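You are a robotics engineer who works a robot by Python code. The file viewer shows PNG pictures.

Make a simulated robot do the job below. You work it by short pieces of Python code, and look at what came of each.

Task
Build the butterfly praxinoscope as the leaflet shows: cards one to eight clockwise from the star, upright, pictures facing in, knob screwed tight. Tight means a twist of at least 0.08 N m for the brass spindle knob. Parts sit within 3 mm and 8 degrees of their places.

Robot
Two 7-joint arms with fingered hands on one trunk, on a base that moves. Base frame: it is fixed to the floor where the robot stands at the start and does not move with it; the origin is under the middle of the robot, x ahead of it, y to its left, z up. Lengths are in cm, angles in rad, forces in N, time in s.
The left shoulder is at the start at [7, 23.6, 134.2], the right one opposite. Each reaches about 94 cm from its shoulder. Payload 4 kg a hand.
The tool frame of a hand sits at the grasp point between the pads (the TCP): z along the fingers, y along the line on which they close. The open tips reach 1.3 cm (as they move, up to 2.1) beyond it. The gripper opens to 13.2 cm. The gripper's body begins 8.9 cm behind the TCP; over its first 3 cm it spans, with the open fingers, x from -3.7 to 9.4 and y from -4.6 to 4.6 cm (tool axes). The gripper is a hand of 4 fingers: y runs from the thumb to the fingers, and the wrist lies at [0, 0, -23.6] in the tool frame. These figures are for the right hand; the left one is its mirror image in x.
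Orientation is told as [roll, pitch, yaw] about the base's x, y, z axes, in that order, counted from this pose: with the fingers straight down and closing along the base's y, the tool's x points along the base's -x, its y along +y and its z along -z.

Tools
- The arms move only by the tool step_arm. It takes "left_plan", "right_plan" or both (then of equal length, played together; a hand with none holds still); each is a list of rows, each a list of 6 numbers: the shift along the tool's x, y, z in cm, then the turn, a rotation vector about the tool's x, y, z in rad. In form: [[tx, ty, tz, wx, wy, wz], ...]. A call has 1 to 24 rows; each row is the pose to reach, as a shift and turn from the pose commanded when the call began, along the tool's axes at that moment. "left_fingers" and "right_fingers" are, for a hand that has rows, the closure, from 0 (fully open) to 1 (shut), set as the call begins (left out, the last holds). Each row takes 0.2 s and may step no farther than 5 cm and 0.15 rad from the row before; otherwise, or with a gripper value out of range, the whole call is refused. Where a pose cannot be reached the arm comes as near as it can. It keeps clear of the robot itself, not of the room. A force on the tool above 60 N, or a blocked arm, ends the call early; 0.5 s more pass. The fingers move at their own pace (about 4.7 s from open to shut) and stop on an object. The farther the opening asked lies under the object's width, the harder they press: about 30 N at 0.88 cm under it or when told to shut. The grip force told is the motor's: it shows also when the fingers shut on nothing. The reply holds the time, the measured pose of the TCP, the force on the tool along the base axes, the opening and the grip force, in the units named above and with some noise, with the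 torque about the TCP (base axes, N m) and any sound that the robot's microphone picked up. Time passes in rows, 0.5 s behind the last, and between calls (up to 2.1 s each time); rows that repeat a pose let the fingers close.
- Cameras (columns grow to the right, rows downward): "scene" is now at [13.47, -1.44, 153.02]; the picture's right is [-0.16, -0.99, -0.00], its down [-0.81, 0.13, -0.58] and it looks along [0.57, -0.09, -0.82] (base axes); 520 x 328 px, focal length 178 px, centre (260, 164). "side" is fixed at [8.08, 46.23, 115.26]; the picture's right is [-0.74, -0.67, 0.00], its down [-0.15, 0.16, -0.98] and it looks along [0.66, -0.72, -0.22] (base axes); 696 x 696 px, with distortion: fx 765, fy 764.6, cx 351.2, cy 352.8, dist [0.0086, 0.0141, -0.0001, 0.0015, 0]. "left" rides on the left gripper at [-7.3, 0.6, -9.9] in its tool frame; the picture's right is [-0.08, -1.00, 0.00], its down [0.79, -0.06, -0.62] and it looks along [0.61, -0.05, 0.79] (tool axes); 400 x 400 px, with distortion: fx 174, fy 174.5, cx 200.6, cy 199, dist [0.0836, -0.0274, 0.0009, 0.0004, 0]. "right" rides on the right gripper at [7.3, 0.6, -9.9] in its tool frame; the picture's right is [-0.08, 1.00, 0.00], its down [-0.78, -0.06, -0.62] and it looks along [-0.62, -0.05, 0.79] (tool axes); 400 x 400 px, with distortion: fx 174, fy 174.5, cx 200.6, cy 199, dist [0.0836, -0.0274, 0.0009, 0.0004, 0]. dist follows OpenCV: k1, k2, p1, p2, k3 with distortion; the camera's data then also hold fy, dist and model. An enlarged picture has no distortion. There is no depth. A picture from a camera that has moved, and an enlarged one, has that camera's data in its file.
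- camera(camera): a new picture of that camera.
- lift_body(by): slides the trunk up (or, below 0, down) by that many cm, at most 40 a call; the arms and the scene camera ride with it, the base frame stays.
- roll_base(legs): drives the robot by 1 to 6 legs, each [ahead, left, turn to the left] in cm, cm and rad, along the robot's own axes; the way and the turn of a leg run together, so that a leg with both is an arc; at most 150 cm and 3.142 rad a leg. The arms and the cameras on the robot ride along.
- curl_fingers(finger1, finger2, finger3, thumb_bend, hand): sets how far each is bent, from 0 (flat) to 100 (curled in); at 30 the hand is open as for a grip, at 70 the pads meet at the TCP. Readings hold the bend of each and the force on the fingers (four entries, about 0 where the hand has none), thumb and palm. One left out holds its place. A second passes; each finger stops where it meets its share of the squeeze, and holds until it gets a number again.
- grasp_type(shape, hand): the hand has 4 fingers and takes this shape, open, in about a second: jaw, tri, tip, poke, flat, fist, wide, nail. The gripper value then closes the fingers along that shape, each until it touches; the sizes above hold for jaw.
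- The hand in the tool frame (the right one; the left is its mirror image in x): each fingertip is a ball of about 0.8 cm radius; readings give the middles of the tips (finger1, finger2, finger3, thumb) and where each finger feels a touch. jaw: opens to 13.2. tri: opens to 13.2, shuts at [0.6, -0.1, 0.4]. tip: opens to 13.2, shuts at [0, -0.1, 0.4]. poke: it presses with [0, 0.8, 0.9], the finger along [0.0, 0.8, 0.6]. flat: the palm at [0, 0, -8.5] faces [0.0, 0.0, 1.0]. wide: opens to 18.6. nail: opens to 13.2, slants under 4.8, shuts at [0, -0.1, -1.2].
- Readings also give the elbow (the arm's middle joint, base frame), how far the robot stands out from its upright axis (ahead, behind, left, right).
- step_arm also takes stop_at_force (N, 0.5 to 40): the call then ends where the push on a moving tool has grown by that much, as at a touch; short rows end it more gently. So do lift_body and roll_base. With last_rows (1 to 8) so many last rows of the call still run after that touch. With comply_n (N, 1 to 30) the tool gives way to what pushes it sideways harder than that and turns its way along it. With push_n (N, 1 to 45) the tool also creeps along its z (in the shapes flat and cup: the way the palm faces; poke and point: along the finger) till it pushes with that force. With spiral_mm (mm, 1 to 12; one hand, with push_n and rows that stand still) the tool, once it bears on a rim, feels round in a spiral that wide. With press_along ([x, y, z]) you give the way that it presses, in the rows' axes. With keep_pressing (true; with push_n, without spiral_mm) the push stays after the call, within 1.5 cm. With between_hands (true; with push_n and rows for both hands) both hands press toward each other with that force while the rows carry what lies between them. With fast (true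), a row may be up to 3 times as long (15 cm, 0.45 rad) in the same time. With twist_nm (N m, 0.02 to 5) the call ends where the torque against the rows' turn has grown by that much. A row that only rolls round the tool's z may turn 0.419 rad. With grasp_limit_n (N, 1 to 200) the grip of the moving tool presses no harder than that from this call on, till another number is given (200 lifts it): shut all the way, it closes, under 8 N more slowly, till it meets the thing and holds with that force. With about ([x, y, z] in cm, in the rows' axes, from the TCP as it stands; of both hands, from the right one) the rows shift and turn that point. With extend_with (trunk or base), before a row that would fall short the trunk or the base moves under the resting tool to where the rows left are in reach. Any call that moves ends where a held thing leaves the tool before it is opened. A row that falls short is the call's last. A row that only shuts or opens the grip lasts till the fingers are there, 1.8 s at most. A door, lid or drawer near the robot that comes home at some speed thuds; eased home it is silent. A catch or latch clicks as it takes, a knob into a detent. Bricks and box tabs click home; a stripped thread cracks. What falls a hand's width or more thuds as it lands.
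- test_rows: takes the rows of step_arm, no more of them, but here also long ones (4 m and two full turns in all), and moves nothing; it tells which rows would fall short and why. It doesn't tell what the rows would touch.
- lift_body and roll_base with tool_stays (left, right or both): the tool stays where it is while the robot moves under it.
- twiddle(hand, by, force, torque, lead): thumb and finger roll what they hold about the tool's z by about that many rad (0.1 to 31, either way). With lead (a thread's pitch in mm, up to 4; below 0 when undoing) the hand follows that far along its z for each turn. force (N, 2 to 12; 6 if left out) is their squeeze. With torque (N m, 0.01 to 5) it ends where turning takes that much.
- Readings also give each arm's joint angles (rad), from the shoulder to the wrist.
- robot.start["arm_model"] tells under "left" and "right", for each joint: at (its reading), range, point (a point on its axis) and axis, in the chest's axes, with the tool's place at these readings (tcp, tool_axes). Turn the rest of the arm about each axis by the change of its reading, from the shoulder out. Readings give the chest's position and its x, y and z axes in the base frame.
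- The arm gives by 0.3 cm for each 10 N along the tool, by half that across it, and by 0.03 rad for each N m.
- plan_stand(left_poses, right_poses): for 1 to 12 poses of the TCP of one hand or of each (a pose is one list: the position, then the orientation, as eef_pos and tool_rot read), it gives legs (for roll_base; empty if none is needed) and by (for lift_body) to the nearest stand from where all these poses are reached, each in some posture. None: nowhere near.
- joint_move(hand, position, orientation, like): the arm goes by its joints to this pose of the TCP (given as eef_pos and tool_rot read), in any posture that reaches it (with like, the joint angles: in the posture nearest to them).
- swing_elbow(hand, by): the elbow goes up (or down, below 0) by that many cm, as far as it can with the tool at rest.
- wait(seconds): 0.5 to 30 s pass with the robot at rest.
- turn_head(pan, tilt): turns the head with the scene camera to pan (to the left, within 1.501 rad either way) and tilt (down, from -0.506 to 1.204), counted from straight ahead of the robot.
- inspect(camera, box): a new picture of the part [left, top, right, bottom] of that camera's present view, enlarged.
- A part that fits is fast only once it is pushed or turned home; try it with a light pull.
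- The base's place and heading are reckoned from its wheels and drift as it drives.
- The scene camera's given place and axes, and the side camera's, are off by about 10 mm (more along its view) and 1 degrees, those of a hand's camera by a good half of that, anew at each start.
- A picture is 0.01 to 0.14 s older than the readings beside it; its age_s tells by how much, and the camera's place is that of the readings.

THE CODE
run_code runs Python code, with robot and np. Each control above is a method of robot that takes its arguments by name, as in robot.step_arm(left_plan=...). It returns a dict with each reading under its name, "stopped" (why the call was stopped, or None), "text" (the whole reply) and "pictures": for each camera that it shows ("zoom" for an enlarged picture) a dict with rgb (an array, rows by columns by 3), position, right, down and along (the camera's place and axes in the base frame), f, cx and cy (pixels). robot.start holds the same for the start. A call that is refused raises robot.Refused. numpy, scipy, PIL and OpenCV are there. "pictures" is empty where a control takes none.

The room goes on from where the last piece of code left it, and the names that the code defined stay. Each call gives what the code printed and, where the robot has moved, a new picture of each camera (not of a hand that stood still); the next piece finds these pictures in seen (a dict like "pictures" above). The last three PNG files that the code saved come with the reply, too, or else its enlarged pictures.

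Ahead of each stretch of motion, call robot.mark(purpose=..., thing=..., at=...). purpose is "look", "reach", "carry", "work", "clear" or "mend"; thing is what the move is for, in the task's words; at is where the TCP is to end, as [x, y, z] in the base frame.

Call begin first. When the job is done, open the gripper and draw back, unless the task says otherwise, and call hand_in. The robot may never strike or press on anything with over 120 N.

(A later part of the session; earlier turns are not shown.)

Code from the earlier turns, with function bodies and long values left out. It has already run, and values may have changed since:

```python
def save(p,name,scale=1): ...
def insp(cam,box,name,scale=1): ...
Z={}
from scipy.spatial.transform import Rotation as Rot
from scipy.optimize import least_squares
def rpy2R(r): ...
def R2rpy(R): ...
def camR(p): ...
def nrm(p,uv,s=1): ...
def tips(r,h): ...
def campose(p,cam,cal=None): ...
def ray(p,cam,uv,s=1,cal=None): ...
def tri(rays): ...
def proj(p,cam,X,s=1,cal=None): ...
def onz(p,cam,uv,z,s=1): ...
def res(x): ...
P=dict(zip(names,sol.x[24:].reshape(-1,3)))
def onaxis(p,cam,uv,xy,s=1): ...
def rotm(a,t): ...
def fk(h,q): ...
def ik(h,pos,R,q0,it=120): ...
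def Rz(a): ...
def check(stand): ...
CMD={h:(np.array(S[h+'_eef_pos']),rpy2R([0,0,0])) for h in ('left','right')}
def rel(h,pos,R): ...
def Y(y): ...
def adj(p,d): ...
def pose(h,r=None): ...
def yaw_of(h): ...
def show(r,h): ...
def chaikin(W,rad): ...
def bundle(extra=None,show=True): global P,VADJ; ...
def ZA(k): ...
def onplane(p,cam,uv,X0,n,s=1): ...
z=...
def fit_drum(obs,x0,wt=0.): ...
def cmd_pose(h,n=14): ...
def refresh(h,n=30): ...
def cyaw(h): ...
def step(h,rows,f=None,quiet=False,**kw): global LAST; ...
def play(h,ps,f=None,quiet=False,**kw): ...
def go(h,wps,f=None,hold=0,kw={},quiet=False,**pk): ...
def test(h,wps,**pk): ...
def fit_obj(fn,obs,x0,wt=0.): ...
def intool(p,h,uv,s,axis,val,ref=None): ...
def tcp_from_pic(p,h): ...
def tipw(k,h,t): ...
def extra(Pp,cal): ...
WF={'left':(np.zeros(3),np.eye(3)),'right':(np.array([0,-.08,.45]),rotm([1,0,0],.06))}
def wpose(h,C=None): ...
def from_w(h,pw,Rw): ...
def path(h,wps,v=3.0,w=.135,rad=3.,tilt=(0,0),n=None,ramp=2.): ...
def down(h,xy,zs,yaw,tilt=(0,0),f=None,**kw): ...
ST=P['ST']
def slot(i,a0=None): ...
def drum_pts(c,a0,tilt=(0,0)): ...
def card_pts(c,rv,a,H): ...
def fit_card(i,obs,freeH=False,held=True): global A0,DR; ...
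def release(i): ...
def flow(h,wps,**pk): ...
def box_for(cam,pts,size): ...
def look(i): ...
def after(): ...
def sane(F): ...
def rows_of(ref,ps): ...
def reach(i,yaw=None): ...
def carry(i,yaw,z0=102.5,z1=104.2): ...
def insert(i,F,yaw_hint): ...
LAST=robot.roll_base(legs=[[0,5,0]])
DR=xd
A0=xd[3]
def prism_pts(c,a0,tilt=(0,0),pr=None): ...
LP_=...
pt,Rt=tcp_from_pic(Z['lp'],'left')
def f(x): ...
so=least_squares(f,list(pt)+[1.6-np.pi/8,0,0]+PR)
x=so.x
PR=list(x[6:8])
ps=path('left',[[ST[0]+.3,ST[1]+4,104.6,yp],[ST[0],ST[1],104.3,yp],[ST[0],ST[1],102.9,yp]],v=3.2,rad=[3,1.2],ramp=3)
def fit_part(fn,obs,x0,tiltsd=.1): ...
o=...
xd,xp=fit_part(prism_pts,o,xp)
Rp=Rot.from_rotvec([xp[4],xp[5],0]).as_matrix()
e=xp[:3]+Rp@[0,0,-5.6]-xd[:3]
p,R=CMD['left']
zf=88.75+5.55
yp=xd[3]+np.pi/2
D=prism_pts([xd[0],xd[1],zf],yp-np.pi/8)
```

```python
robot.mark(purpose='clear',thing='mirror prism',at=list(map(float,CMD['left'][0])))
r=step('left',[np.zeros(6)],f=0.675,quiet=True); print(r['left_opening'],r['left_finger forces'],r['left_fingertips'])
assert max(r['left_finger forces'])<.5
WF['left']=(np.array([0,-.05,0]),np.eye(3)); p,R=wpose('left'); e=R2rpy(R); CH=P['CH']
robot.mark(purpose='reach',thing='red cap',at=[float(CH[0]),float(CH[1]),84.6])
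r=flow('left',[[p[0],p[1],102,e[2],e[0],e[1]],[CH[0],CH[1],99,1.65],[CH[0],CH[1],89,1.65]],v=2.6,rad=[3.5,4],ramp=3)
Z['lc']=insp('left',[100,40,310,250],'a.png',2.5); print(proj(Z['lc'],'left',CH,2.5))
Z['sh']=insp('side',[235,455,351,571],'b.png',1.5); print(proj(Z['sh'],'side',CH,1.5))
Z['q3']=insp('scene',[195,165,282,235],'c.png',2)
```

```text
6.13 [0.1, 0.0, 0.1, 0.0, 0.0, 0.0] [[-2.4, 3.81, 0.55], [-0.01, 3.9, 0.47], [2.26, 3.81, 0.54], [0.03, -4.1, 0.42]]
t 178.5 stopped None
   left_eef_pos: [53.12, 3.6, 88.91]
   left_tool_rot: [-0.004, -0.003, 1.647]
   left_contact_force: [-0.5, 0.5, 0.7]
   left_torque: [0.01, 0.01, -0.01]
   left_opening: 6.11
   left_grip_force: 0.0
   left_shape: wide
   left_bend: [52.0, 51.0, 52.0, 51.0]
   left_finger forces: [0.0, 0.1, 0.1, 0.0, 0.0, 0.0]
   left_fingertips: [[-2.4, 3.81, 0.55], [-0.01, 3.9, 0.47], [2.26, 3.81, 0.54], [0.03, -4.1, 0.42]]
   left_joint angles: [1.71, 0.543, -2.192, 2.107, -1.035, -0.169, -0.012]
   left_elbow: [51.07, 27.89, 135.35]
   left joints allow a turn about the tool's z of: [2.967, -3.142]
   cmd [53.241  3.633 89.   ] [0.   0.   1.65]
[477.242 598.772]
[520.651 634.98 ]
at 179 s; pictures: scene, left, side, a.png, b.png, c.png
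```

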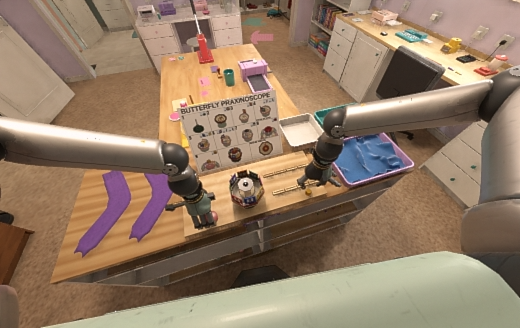

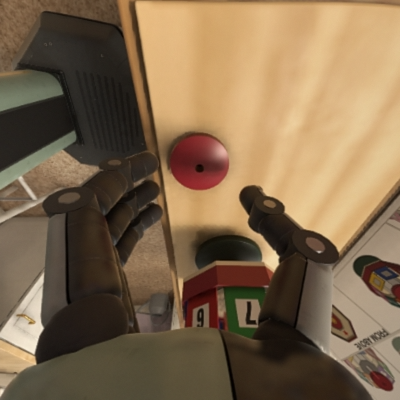

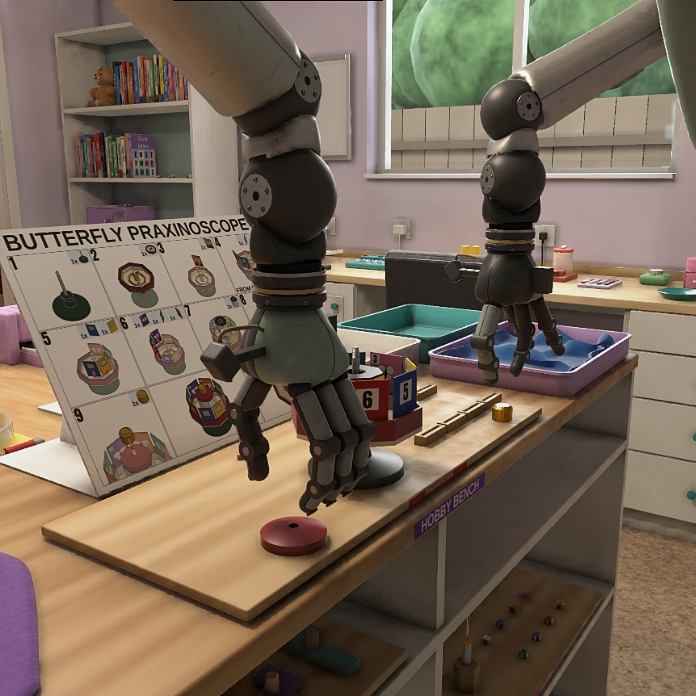

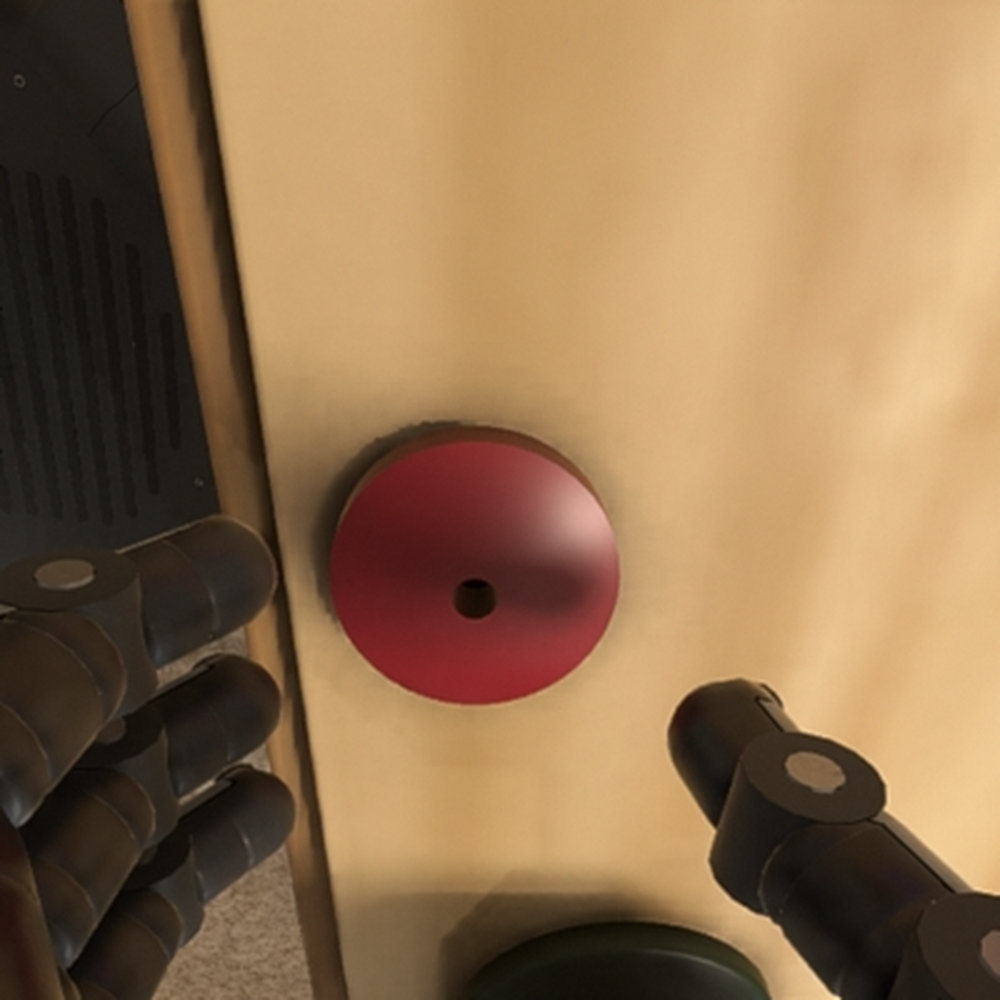

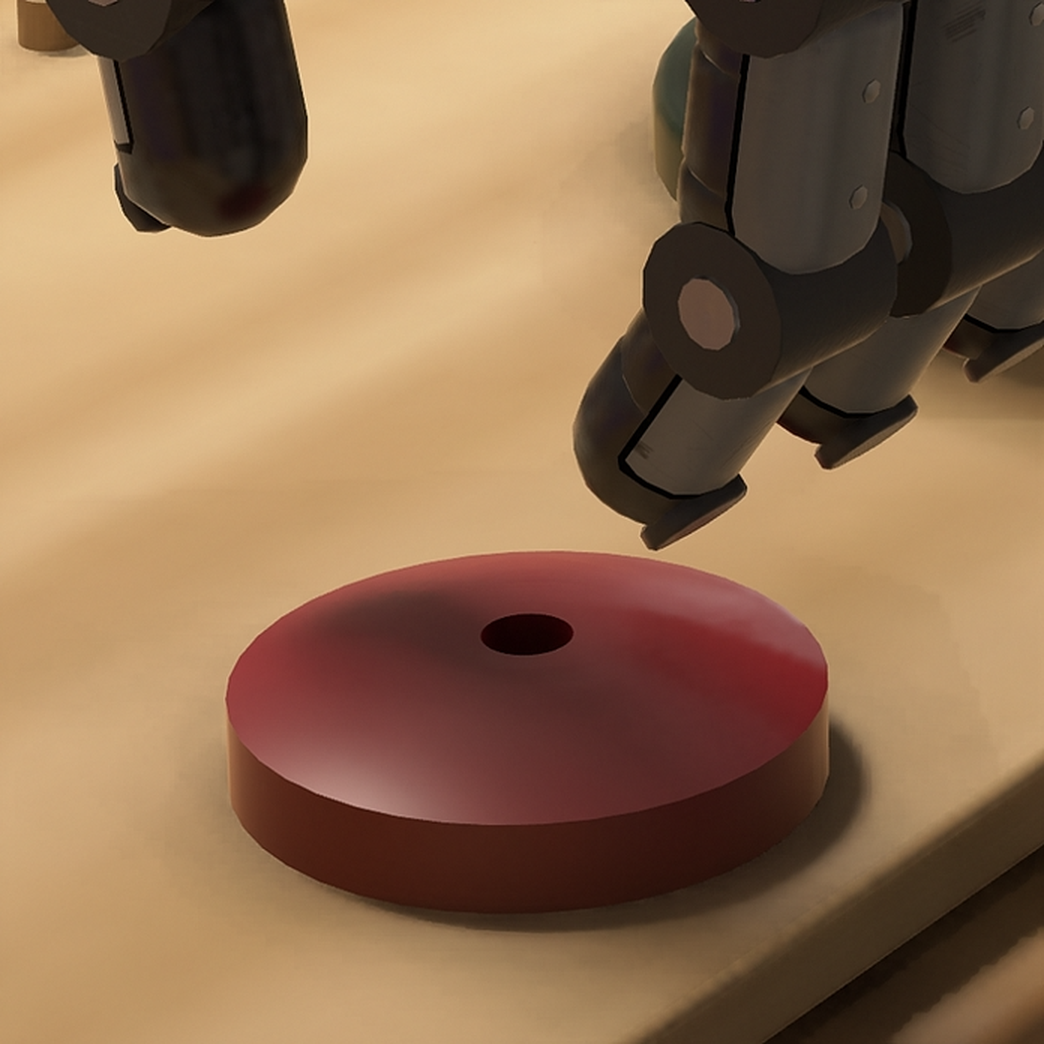

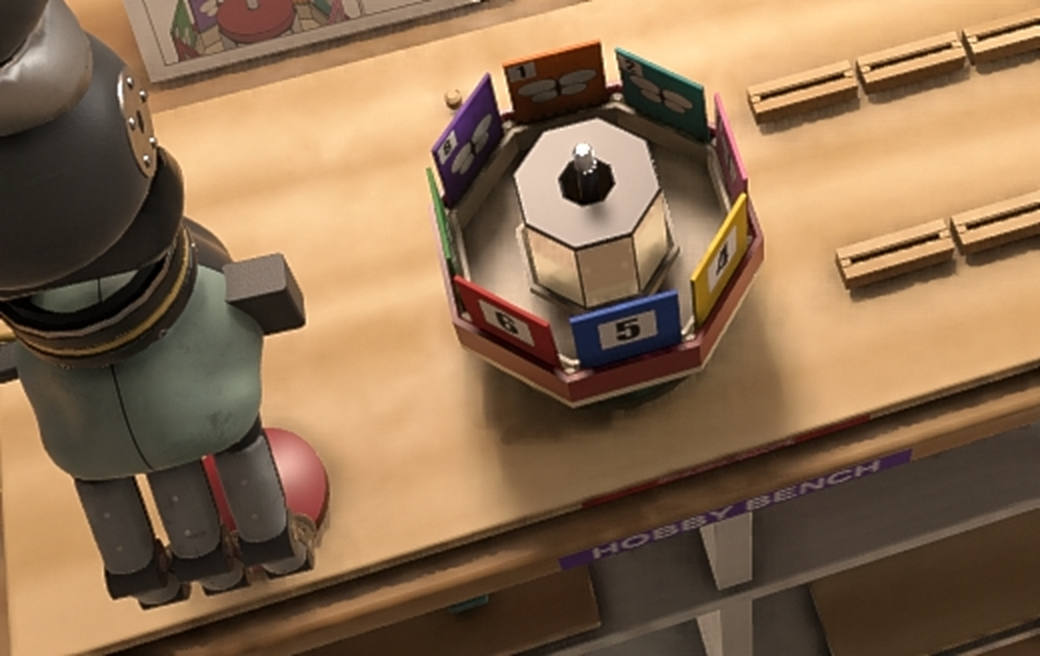

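```python
T=CMD['left'][0]+np.array(LAST['left_fingertips'])@CMD['left'][1].T; print(T,proj(Z['sh'],'side',T,1.5))
print('thumb',onaxis(Z['sh'],'side',(211,138),T[3],1.5),'f1',onaxis(Z['sh'],'side',(660,437),T[0],1.5),'nail',onaxis(Z['sh'],'side',(654,550),T[0]+[0,.3,0],1.5))
CH2=tri([ray(Z['sh'],'side',(527,634),1.5),ray(Z['lc'],'left',(475,598),2.5)]); print(CH2,CH)
dv=Z['sh']['position']-CH; dv[2]=0; dv/=np.linalg.norm(dv)
print([onaxis(Z['sh'],'side',uv,CH,1.5) for uv in [(225,700),(828,675),(481,635),(573,633)]],[onaxis(Z['sh'],'side',uv,CH+2.88*dv,1.5) for uv in [(515,825),(515,913)]])
```

```text
[[49.253  5.724 88.45 ]
 [49.353  3.334 88.53 ]
 [49.622  1.078 88.46 ]
 [57.331  3.927 88.58 ]] [[657.079 453.596]
 [834.742 360.084]
 [979.807 286.003]
 [207.12  152.35 ]]
thumb (0.04226628997029352, 88.72827705807772) f1 (0.028230999222849516, 88.60816539251749) nail (0.17335658915743102, 87.62287694029936)
[53.234  3.634 84.649] [53.291  3.637 84.632]
[(-2.840491170845308, 84.13956868666739), (2.951886137573662, 84.1574080621718), (-0.3800075861498281, 84.64907089826363), (0.5026639243613155, 84.63352969877313)] [(-0.08360603833905492, 84.12935071514528), (-0.1007583700729077, 83.23986236339103)]
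at 179 s; pictures: none, as the robot has not moved
```

```python
WF['left']=(np.array([0,-.05,0]),rotm([1,0,0],.02))
r=down('left',[53.26,3.63],[88.6,87.8,86.8,85.8,85.2,84.85,84.7,84.6],1.65,f=0.615,stop_at_force=2.5)
r=step('left',[np.zeros(6)],f=0.9,grasp_limit_n=7)
Z['lc']=insp('left',[100,70,310,280],'a.png',2.5)
Z['sh']=insp('side',[235,465,351,581],'b.png',1.5)
```

```text
t 180.9 stopped None
   left_eef_pos: [53.15, 3.53, 84.54]
   left_tool_rot: [0.021, -0.002, 1.648]
   left_contact_force: [0.1, 1.2, 1.2]
   left_torque: [0.02, -0.05, 0.02]
   left_opening: 7.1
   left_grip_force: 0.1
   left_shape: wide
   left_bend: [49.0, 49.0, 48.0, 49.0]
   left_finger forces: [0.0, 0.0, 0.0, 0.0, 1.1, 0.0]
   left_fingertips: [[-2.31, 4.22, 0.54], [0.03, 4.29, 0.52], [2.25, 4.38, 0.51], [-0.01, -4.47, 0.37]]
   left_touch: [-, -, -, [0.1, -5.12, 1.44]]
   left_joint angles: [1.574, 0.539, -2.171, 2.0, -1.018, -0.218, -0.099]
   left_elbow: [51.26, 27.52, 131.13]
   left joints allow a turn about the tool's z of: [2.967, -3.142]
   cmd [53.21   3.626 84.601] [0.02 0.   1.65]
t 182.4 stopped None
   left_eef_pos: [53.16, 3.58, 84.55]
   left_tool_rot: [0.017, -0.001, 1.65]
   left_contact_force: [-0.3, 0.5, 1.7]
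   left_mean force: [0.63, 0.24, 2.12]
   left_torque: [0.03, -0.07, -0.01]
   left_opening: 4.82
   left_grip_force: 7.1
   left_shape: wide
   left_bend: [59.0, 54.0, 59.0, 54.0]
   left_finger forces: [1.4, 3.9, 1.1, 0.0, 7.9, 0.1]
   left_fingertips: [[-2.45, 2.78, 0.47], [0.03, 3.51, 0.49], [2.35, 2.6, 0.51], [-0.04, -3.62, 0.34]]
   left_touch: [[-1.77, 2.15, 0.64], [-0.13, 2.91, 0.6], [1.83, 2.06, 0.53], [-0.01, -3.18, 0.73]]
   left_joint angles: [1.574, 0.541, -2.171, 2.002, -1.018, -0.22, -0.099]
   left_elbow: [51.23, 27.73, 131.09]
   left joints allow a turn about the tool's z of: [2.967, -3.142]
   cmd [53.21   3.626 84.601] [0.02 0.   1.65]
at 182 s; pictures: scene, left, side, a.png, b.png
```

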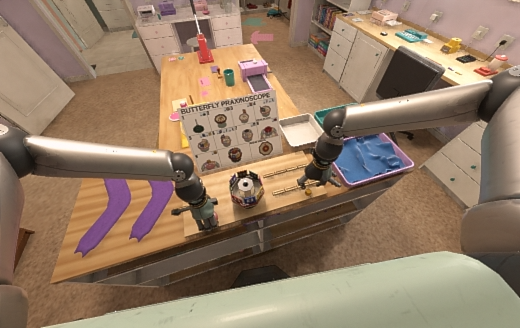

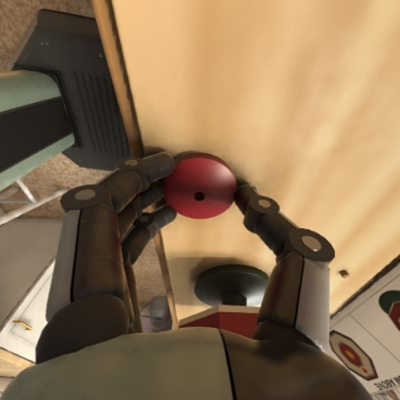

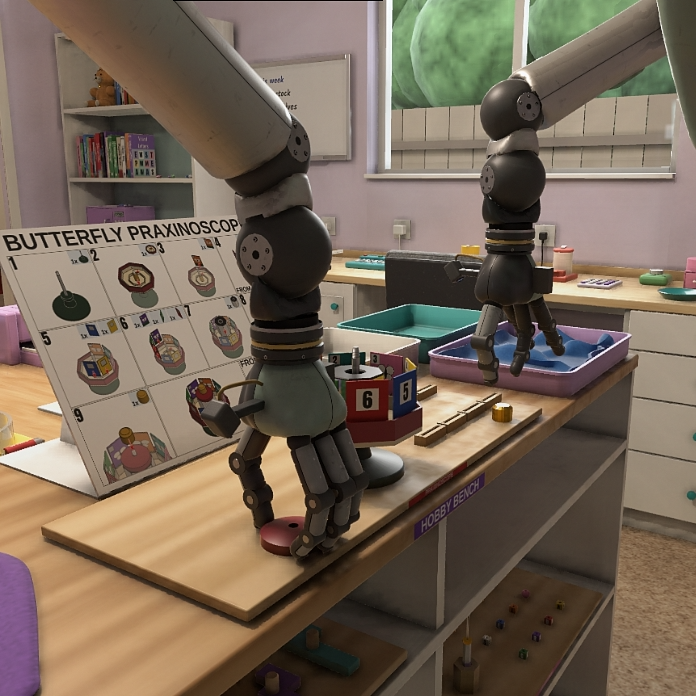

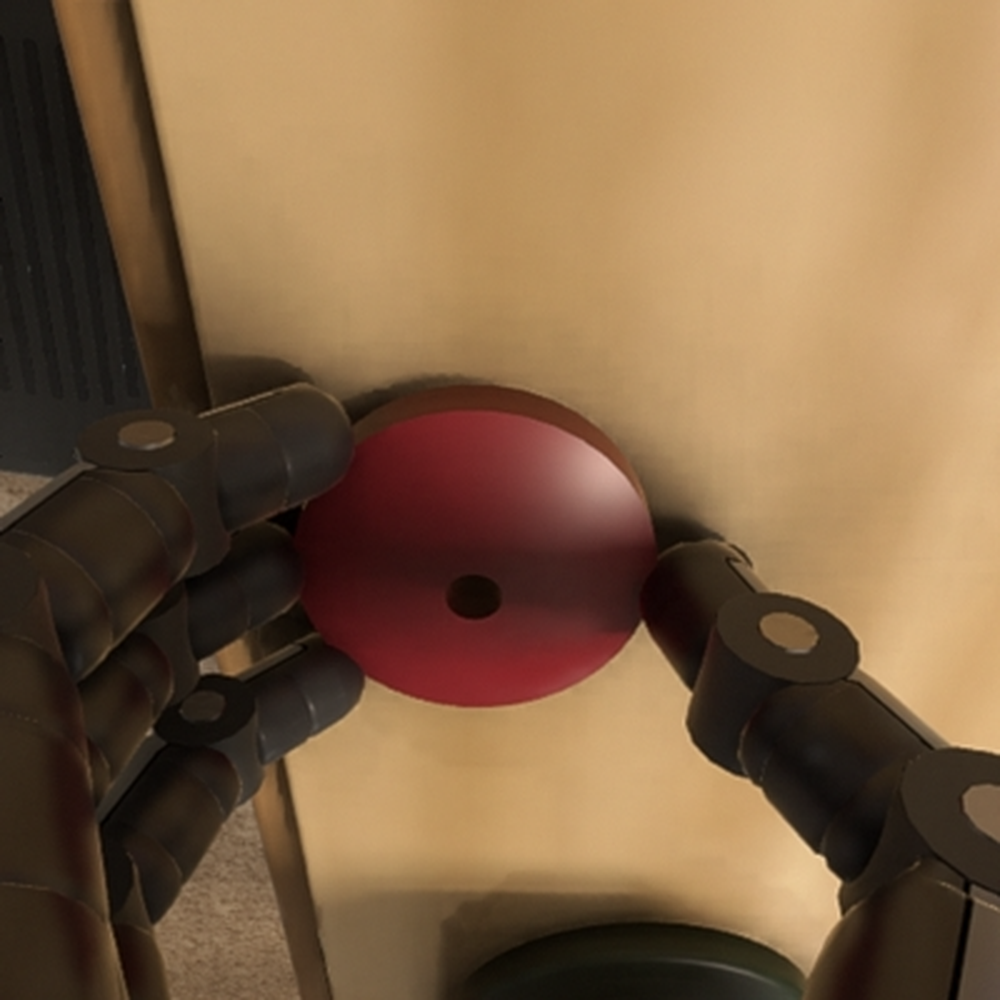

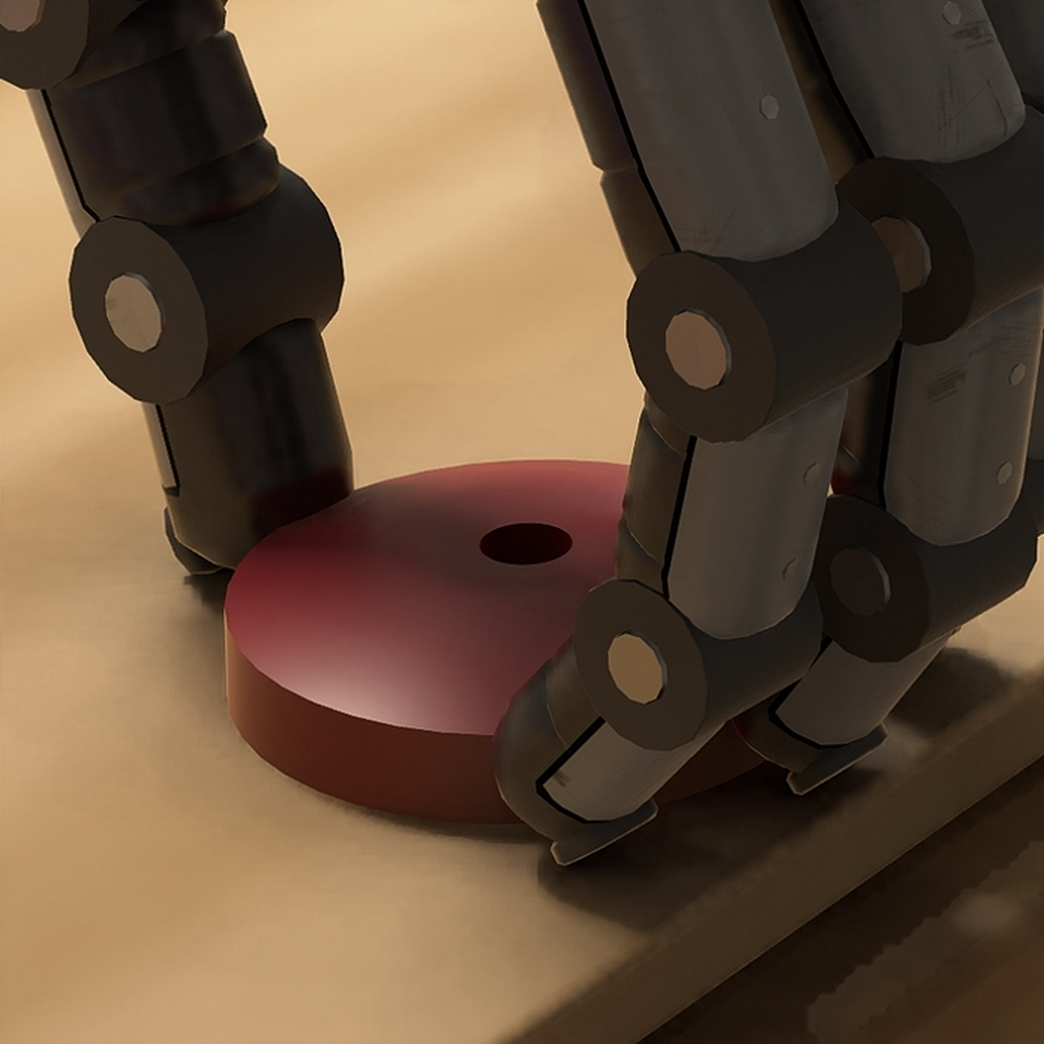

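```python
p,R=CMD['left']; WF['left']=(R.T@(np.array([53.23,3.63,84.6])-p),rotm([1,0,0],.02))
robot.mark(purpose='carry',thing='red cap',at=[float(ST[0]),float(ST[1]),95.7])
r=go('left',[[53.23,3.63,100.5,1.65],[ST[0],ST[1],100.8,1.65],[ST[0],ST[1],98.8,1.65]],v=2.4,rad=[5,1.8],ramp=4)
Z['lc']=insp('left',[100,70,310,280],'a.png',2.5)
Z['sh']=insp('side',[298,300,414,416],'b.png',1.5)
Z['q3']=insp('scene',[205,155,292,210],'c.png',2)
pw=wpose('left')[0]; print(proj(Z['sh'],'side',[pw,pw-[0,0,1.4],ST],1.5),proj(Z['q3'],'scene',pw,2),proj(Z['lc'],'left',pw,2.5))
```

```text
t 186.8 stopped None
   left_eef_pos: [59.76, -12.02, 98.76]
   left_tool_rot: [0.019, -0.002, 1.649]
   left_contact_force: [-0.5, -0.3, -1.7]
   left_torque: [0.0, 0.0, 0.02]
   left_opening: 4.79
   left_grip_force: 7.6
   left_shape: wide
   left_bend: [59.0, 54.0, 59.0, 54.0]
   left_finger forces: [1.5, 3.8, 1.0, 0.0, 6.2, 0.0]
   left_fingertips: [[-2.28, 2.58, 0.45], [0.03, 3.51, 0.49], [2.35, 2.6, 0.51], [-0.04, -3.62, 0.34]]
   left_touch: [[-1.82, 2.16, 0.65], [-0.08, 2.88, 0.51], [1.76, 2.05, 0.57], [0.01, -2.92, 0.47]]
   left_joint angles: [1.798, 0.159, -1.932, 1.754, -1.211, 0.178, 0.091]
   left_elbow: [54.48, 14.46, 139.62]
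   left joints allow a turn about the tool's z of: [3.316, -2.967]
   cmd [ 59.905 -12.017  98.801] [0.02 0.   1.65]
[[520.033 254.887]
 [520.071 374.602]
 [520.088 426.345]] [473.057 277.562] [481.862 599.776]
at 187 s; pictures: scene, left, side, a.png, b.png, c.png
```

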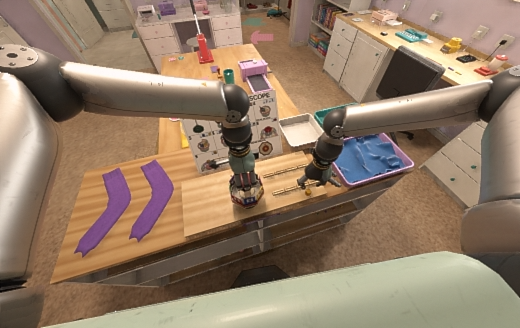

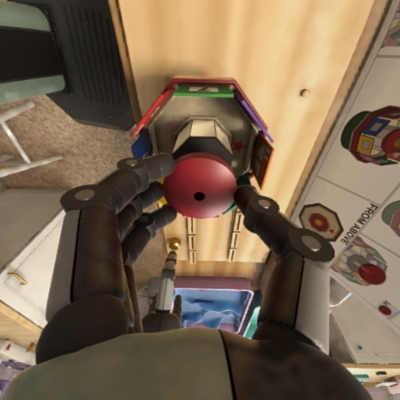

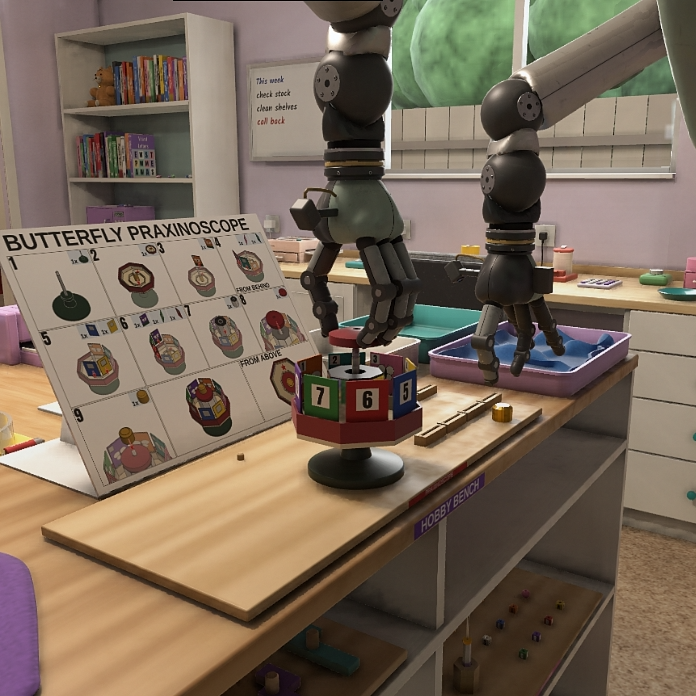

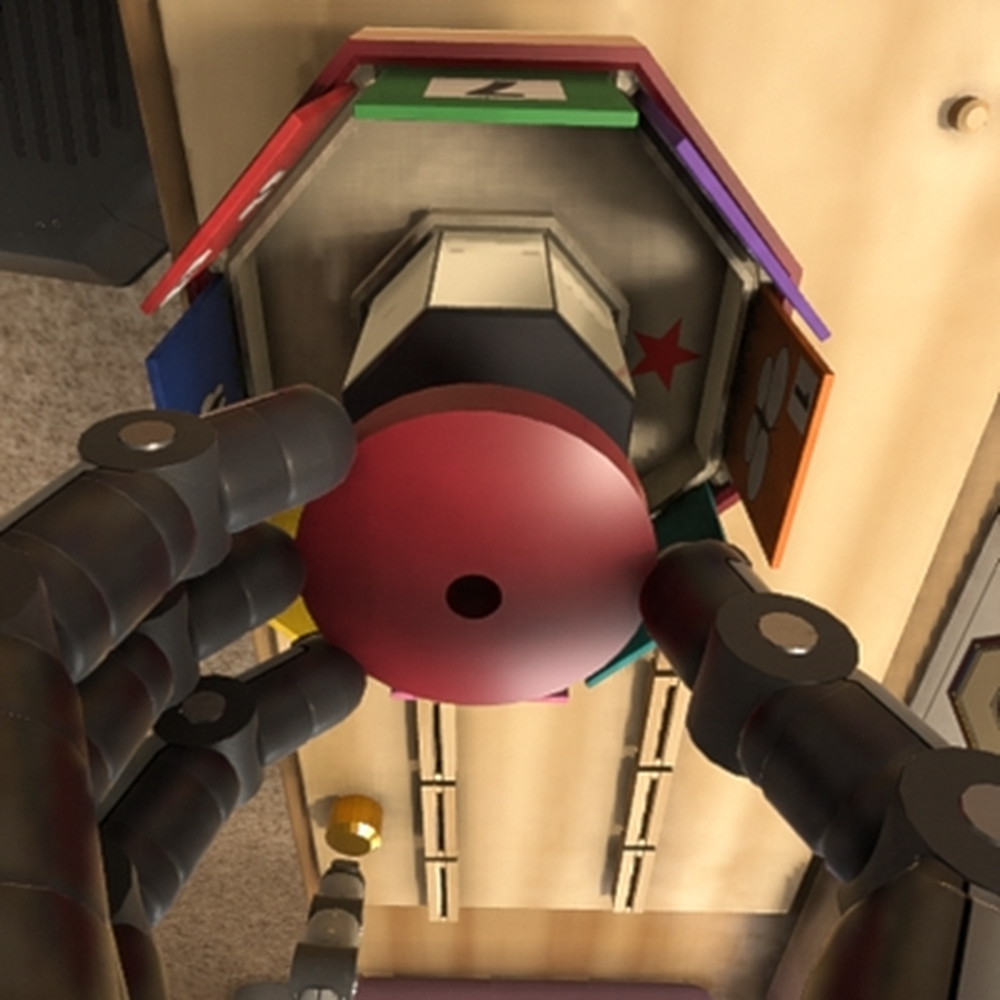

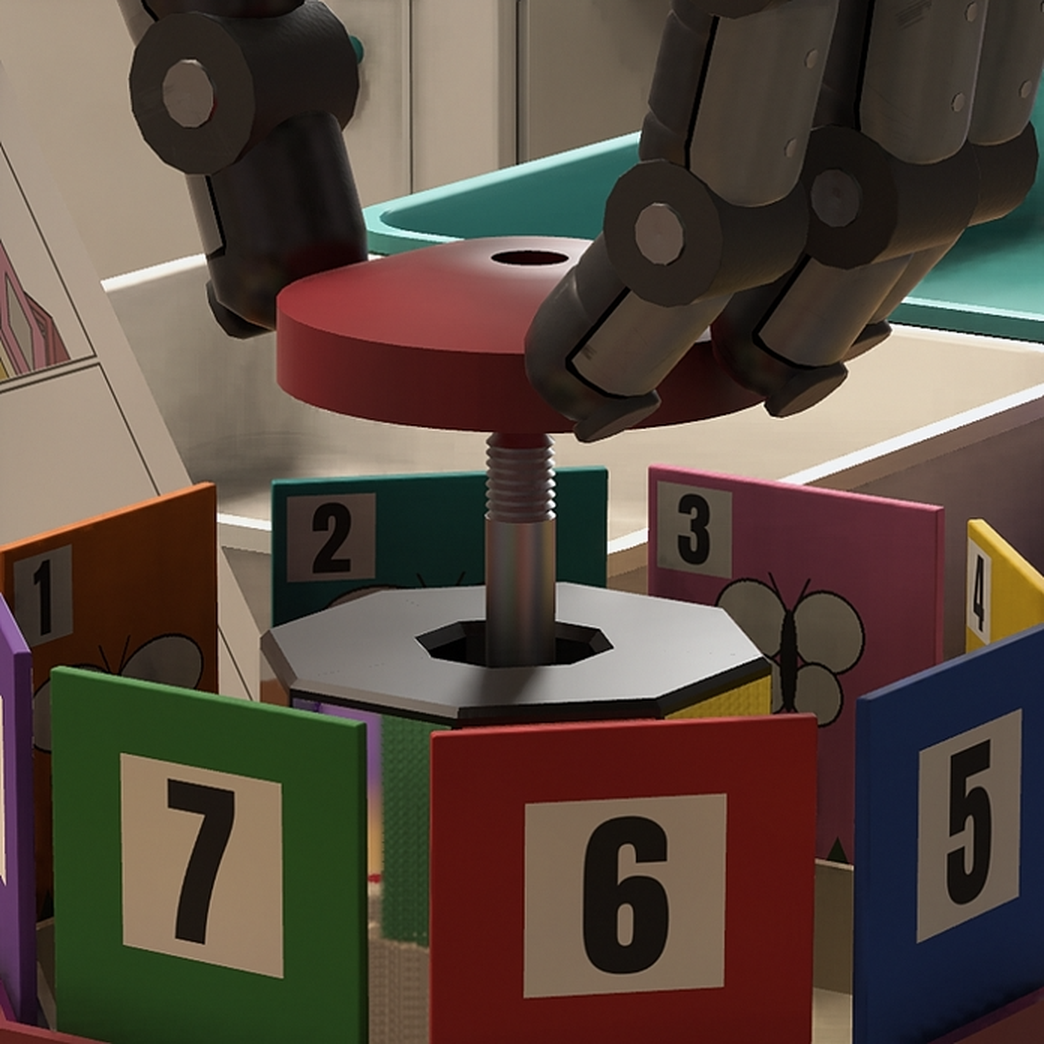

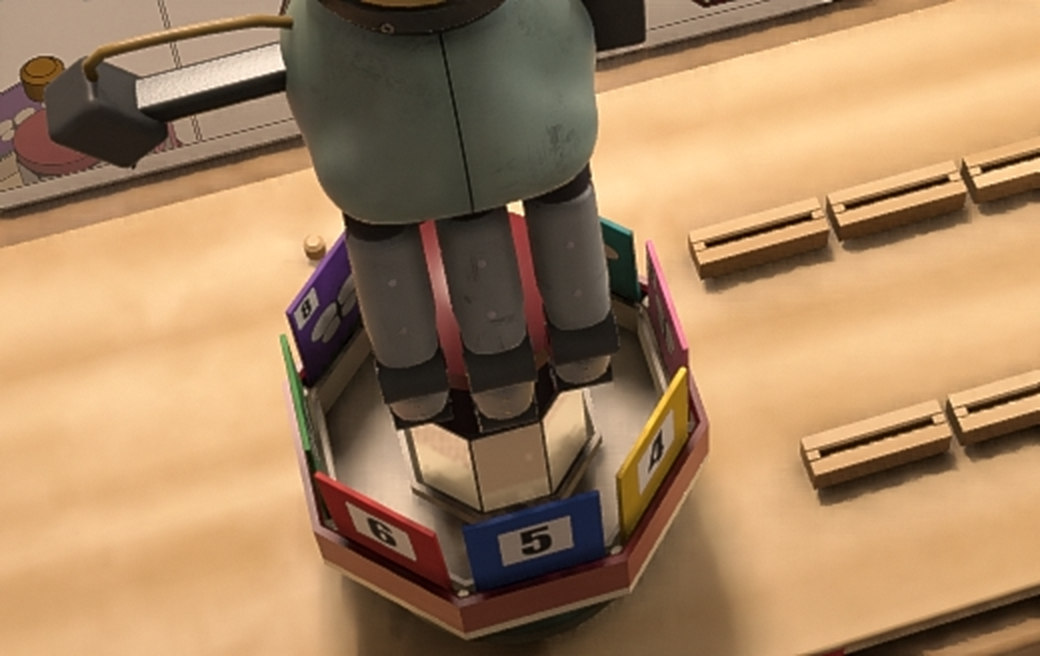

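```python
import inspect as _i
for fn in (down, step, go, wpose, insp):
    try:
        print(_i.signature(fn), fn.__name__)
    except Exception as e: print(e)
print(CMD['left'], wpose('left'), WF['left'])
print(CMD['right'], wpose('right'))
z=insp('side',[283,315,429,461],'a',1.5)
print(type(z), z.keys() if isinstance(z,dict) else None)
print(proj(z,'side',P['ST'],1.5))
```

```text
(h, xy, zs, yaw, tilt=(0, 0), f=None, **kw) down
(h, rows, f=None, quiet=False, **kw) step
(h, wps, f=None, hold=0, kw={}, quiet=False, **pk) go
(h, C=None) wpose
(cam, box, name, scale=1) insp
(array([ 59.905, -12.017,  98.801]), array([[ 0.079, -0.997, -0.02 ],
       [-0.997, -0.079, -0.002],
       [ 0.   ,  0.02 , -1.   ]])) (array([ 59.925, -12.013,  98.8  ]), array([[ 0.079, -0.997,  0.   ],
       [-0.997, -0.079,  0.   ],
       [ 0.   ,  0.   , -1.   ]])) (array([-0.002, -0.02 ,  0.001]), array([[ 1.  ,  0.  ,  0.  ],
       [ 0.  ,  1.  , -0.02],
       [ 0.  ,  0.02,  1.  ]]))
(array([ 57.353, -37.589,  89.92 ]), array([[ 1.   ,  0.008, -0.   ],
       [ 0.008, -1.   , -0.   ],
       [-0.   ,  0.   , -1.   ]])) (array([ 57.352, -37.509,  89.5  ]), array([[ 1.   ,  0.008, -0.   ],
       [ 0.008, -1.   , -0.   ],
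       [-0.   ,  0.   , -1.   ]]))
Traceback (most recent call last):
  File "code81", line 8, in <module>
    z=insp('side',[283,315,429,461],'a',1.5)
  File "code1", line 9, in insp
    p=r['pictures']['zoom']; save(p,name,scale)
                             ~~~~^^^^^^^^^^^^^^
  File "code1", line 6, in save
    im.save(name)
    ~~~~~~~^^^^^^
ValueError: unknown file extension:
at 187 s; pictures: 578_zoom.png
```

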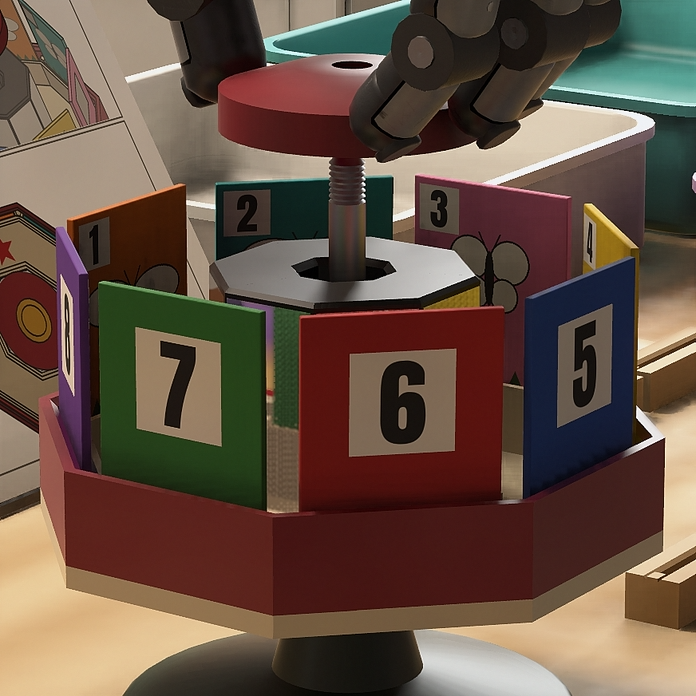

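```python
robot.mark(purpose='carry',thing='red cap',at=[60.03,-11.99,95.7])
xyc=(P['ST'][0]+0.13,P['ST'][1]+0.03)
r=down('left',xyc,[98.6,98.42,98.42],1.65,stop_at_force=3)
zs=insp('side',[313,312,393,392],'a.png',1.5)
zl=insp('left',[140,150,280,290],'b.png',2.5)
for zz in (96.79,98.42):
    X=np.array([P['ST'][0],P['ST'][1],zz])
    print(zz,proj(zs,'side',X,1.5),proj(zl,'left',X,2.5))
```

```text
t 187.6 stopped None
   left_eef_pos: [59.97, -11.98, 98.41]
   left_tool_rot: [0.021, -0.002, 1.651]
   left_contact_force: [0.2, 0.2, 1.3]
   left_torque: [0.0, -0.04, 0.01]
   left_opening: 4.79
   left_grip_force: 7.3
   left_shape: wide
   left_bend: [59.0, 54.0, 59.0, 54.0]
   left_finger forces: [1.6, 3.9, 1.1, 0.0, 6.3, 0.0]
   left_fingertips: [[-2.28, 2.58, 0.45], [0.03, 3.51, 0.49], [2.35, 2.6, 0.51], [-0.04, -3.62, 0.34]]
   left_touch: [[-1.8, 2.1, 0.65], [-0.14, 2.88, 0.56], [1.84, 2.13, 0.57], [0.0, -2.94, 0.45]]
   left_joint angles: [1.791, 0.159, -1.937, 1.747, -1.208, 0.175, 0.086]
   left_elbow: [54.41, 14.29, 139.23]
   left joints allow a turn about the tool's z of: [3.316, -2.967]
   cmd [ 60.035 -11.987  98.421] [0.02 0.   1.65]
96.79 [557.63  461.852] [427.992 249.726]
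98.42 [557.564 260.525] [424.285 334.64 ]
at 188 s; pictures: scene, left, side, a.png, b.png
```

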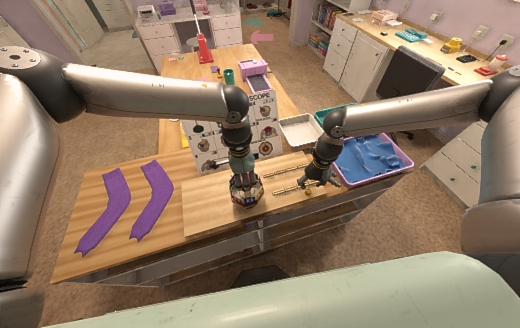

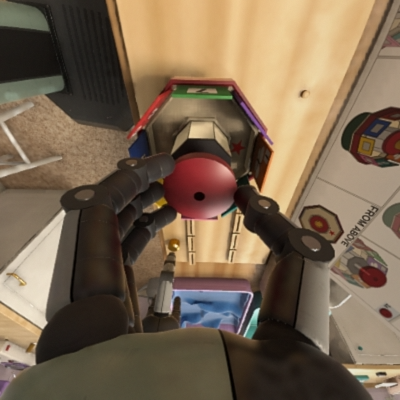

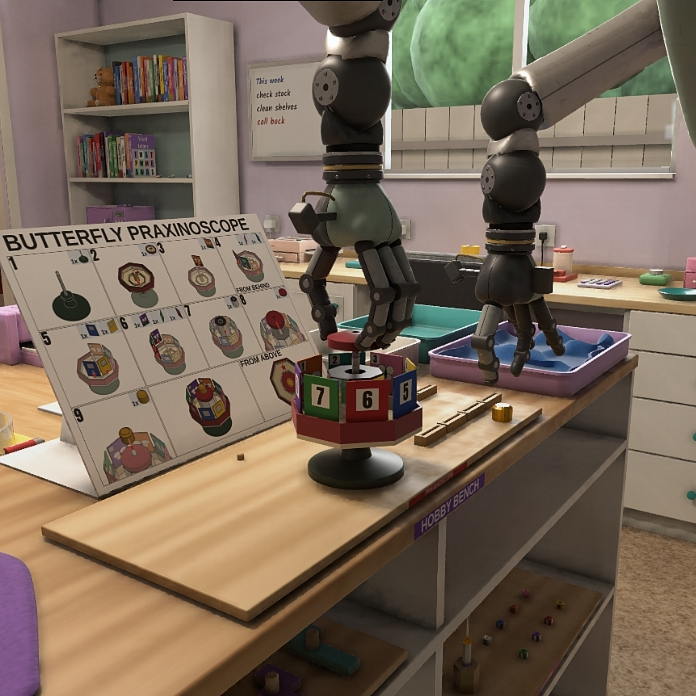

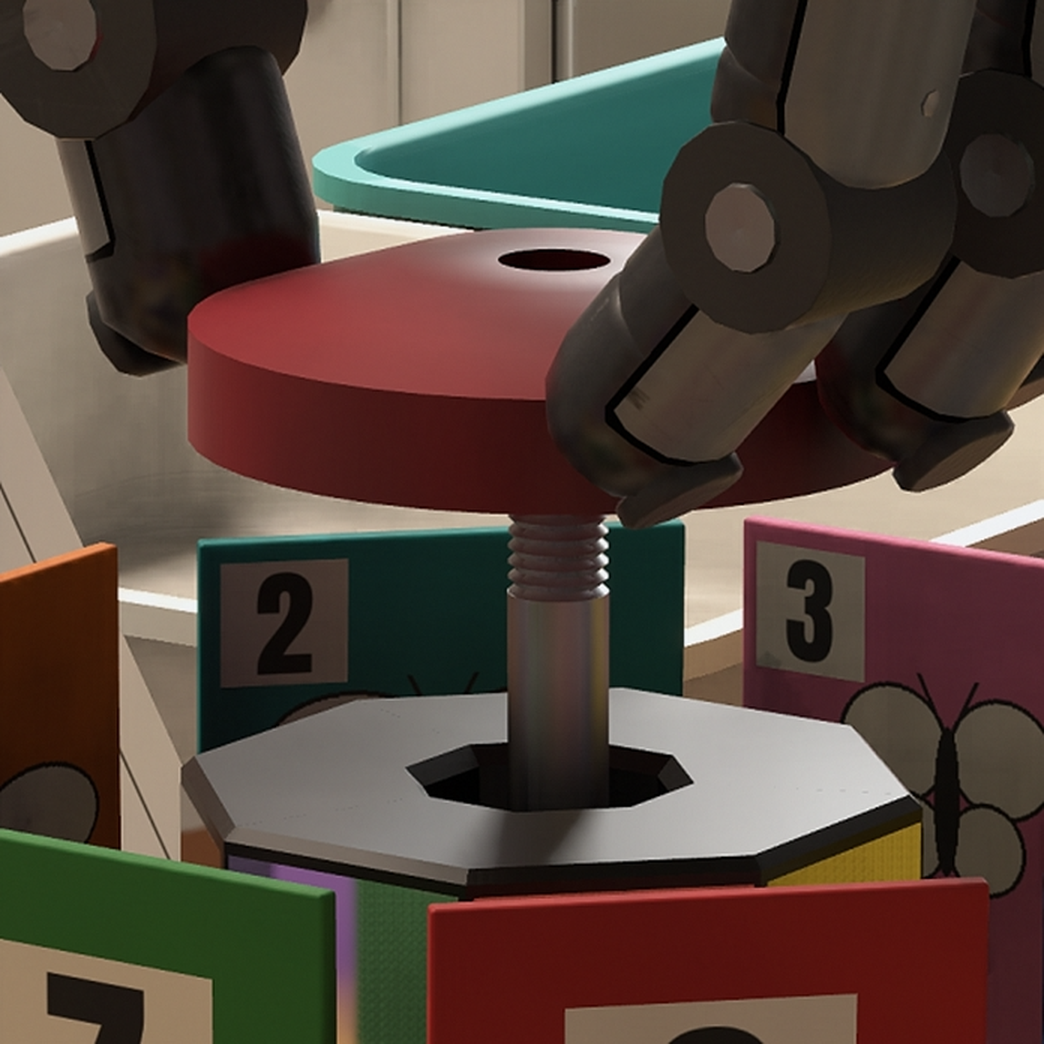

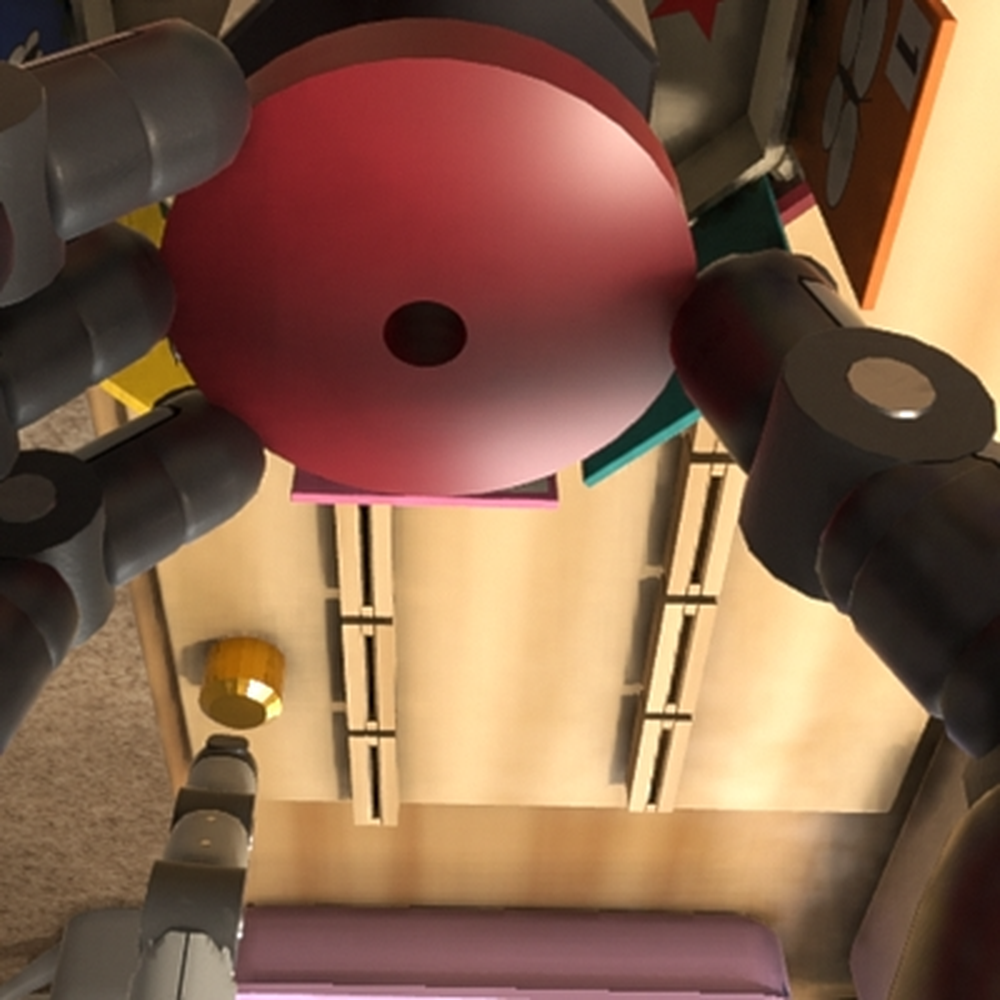

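```python
xyc=(P['ST'][0]+0.115,P['ST'][1]+0.02)
r=down('left',xyc,[98.25,98.1,97.9,97.6,97.2,96.8,96.4,96.1,95.9,95.78,95.7],1.65,stop_at_force=3)
zs=insp('side',[313,322,393,402],'a.png',1.5)
zl=insp('left',[140,150,280,290],'b.png',2.5)
for zz in (96.79,95.68):
    X=np.array([P['ST'][0],P['ST'][1],zz])
    print(zz,proj(zs,'side',X,1.5),proj(zl,'left',X,2.5))
```

```text
t 189.6 stopped stopped in row 7 (left hand): the force on the tool changed by as much as was asked; the commanded pose now lies on the row's line, as far along as the tool got
   left_eef_pos: [60.1, -12.03, 97.07]
   left_tool_rot: [0.019, -0.002, 1.649]
   left_contact_force: [-0.4, -0.8, -0.2]
   left_torque: [-0.03, 0.0, -0.01]
   left_opening: 4.77
   left_grip_force: 6.9
   left_shape: wide
   left_bend: [59.0, 54.0, 59.0, 54.0]
   left_finger forces: [1.9, 4.7, 1.0, 0.0, 6.0, 0.1]
   left_fingertips: [[-2.22, 2.78, 0.51], [0.03, 3.51, 0.49], [2.35, 2.6, 0.51], [0.02, -3.66, 0.32]]
   left_touch: [[-1.81, 2.23, 0.57], [-0.13, 2.9, 0.68], [1.8, 2.07, 0.62], [0.02, -2.81, 0.5]]
   left_joint angles: [1.765, 0.154, -1.953, 1.731, -1.192, 0.15, 0.075]
   left_elbow: [54.58, 14.29, 138.43]
   left joints allow a turn about the tool's z of: [3.316, -2.967]
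   stopped in row 7 (left hand): the force on the tool changed by as much as was asked; the commanded pose now lies on the row's line, as far along as the tool got
   cmd [ 59.996 -11.951  96.996] [ 0.021 -0.001  1.65 ]
96.79 [557.63  331.352] [413.984 339.013]
95.68 [557.674 467.368] [417.054 279.384]
at 190 s; pictures: scene, left, side, a.png, b.png
```

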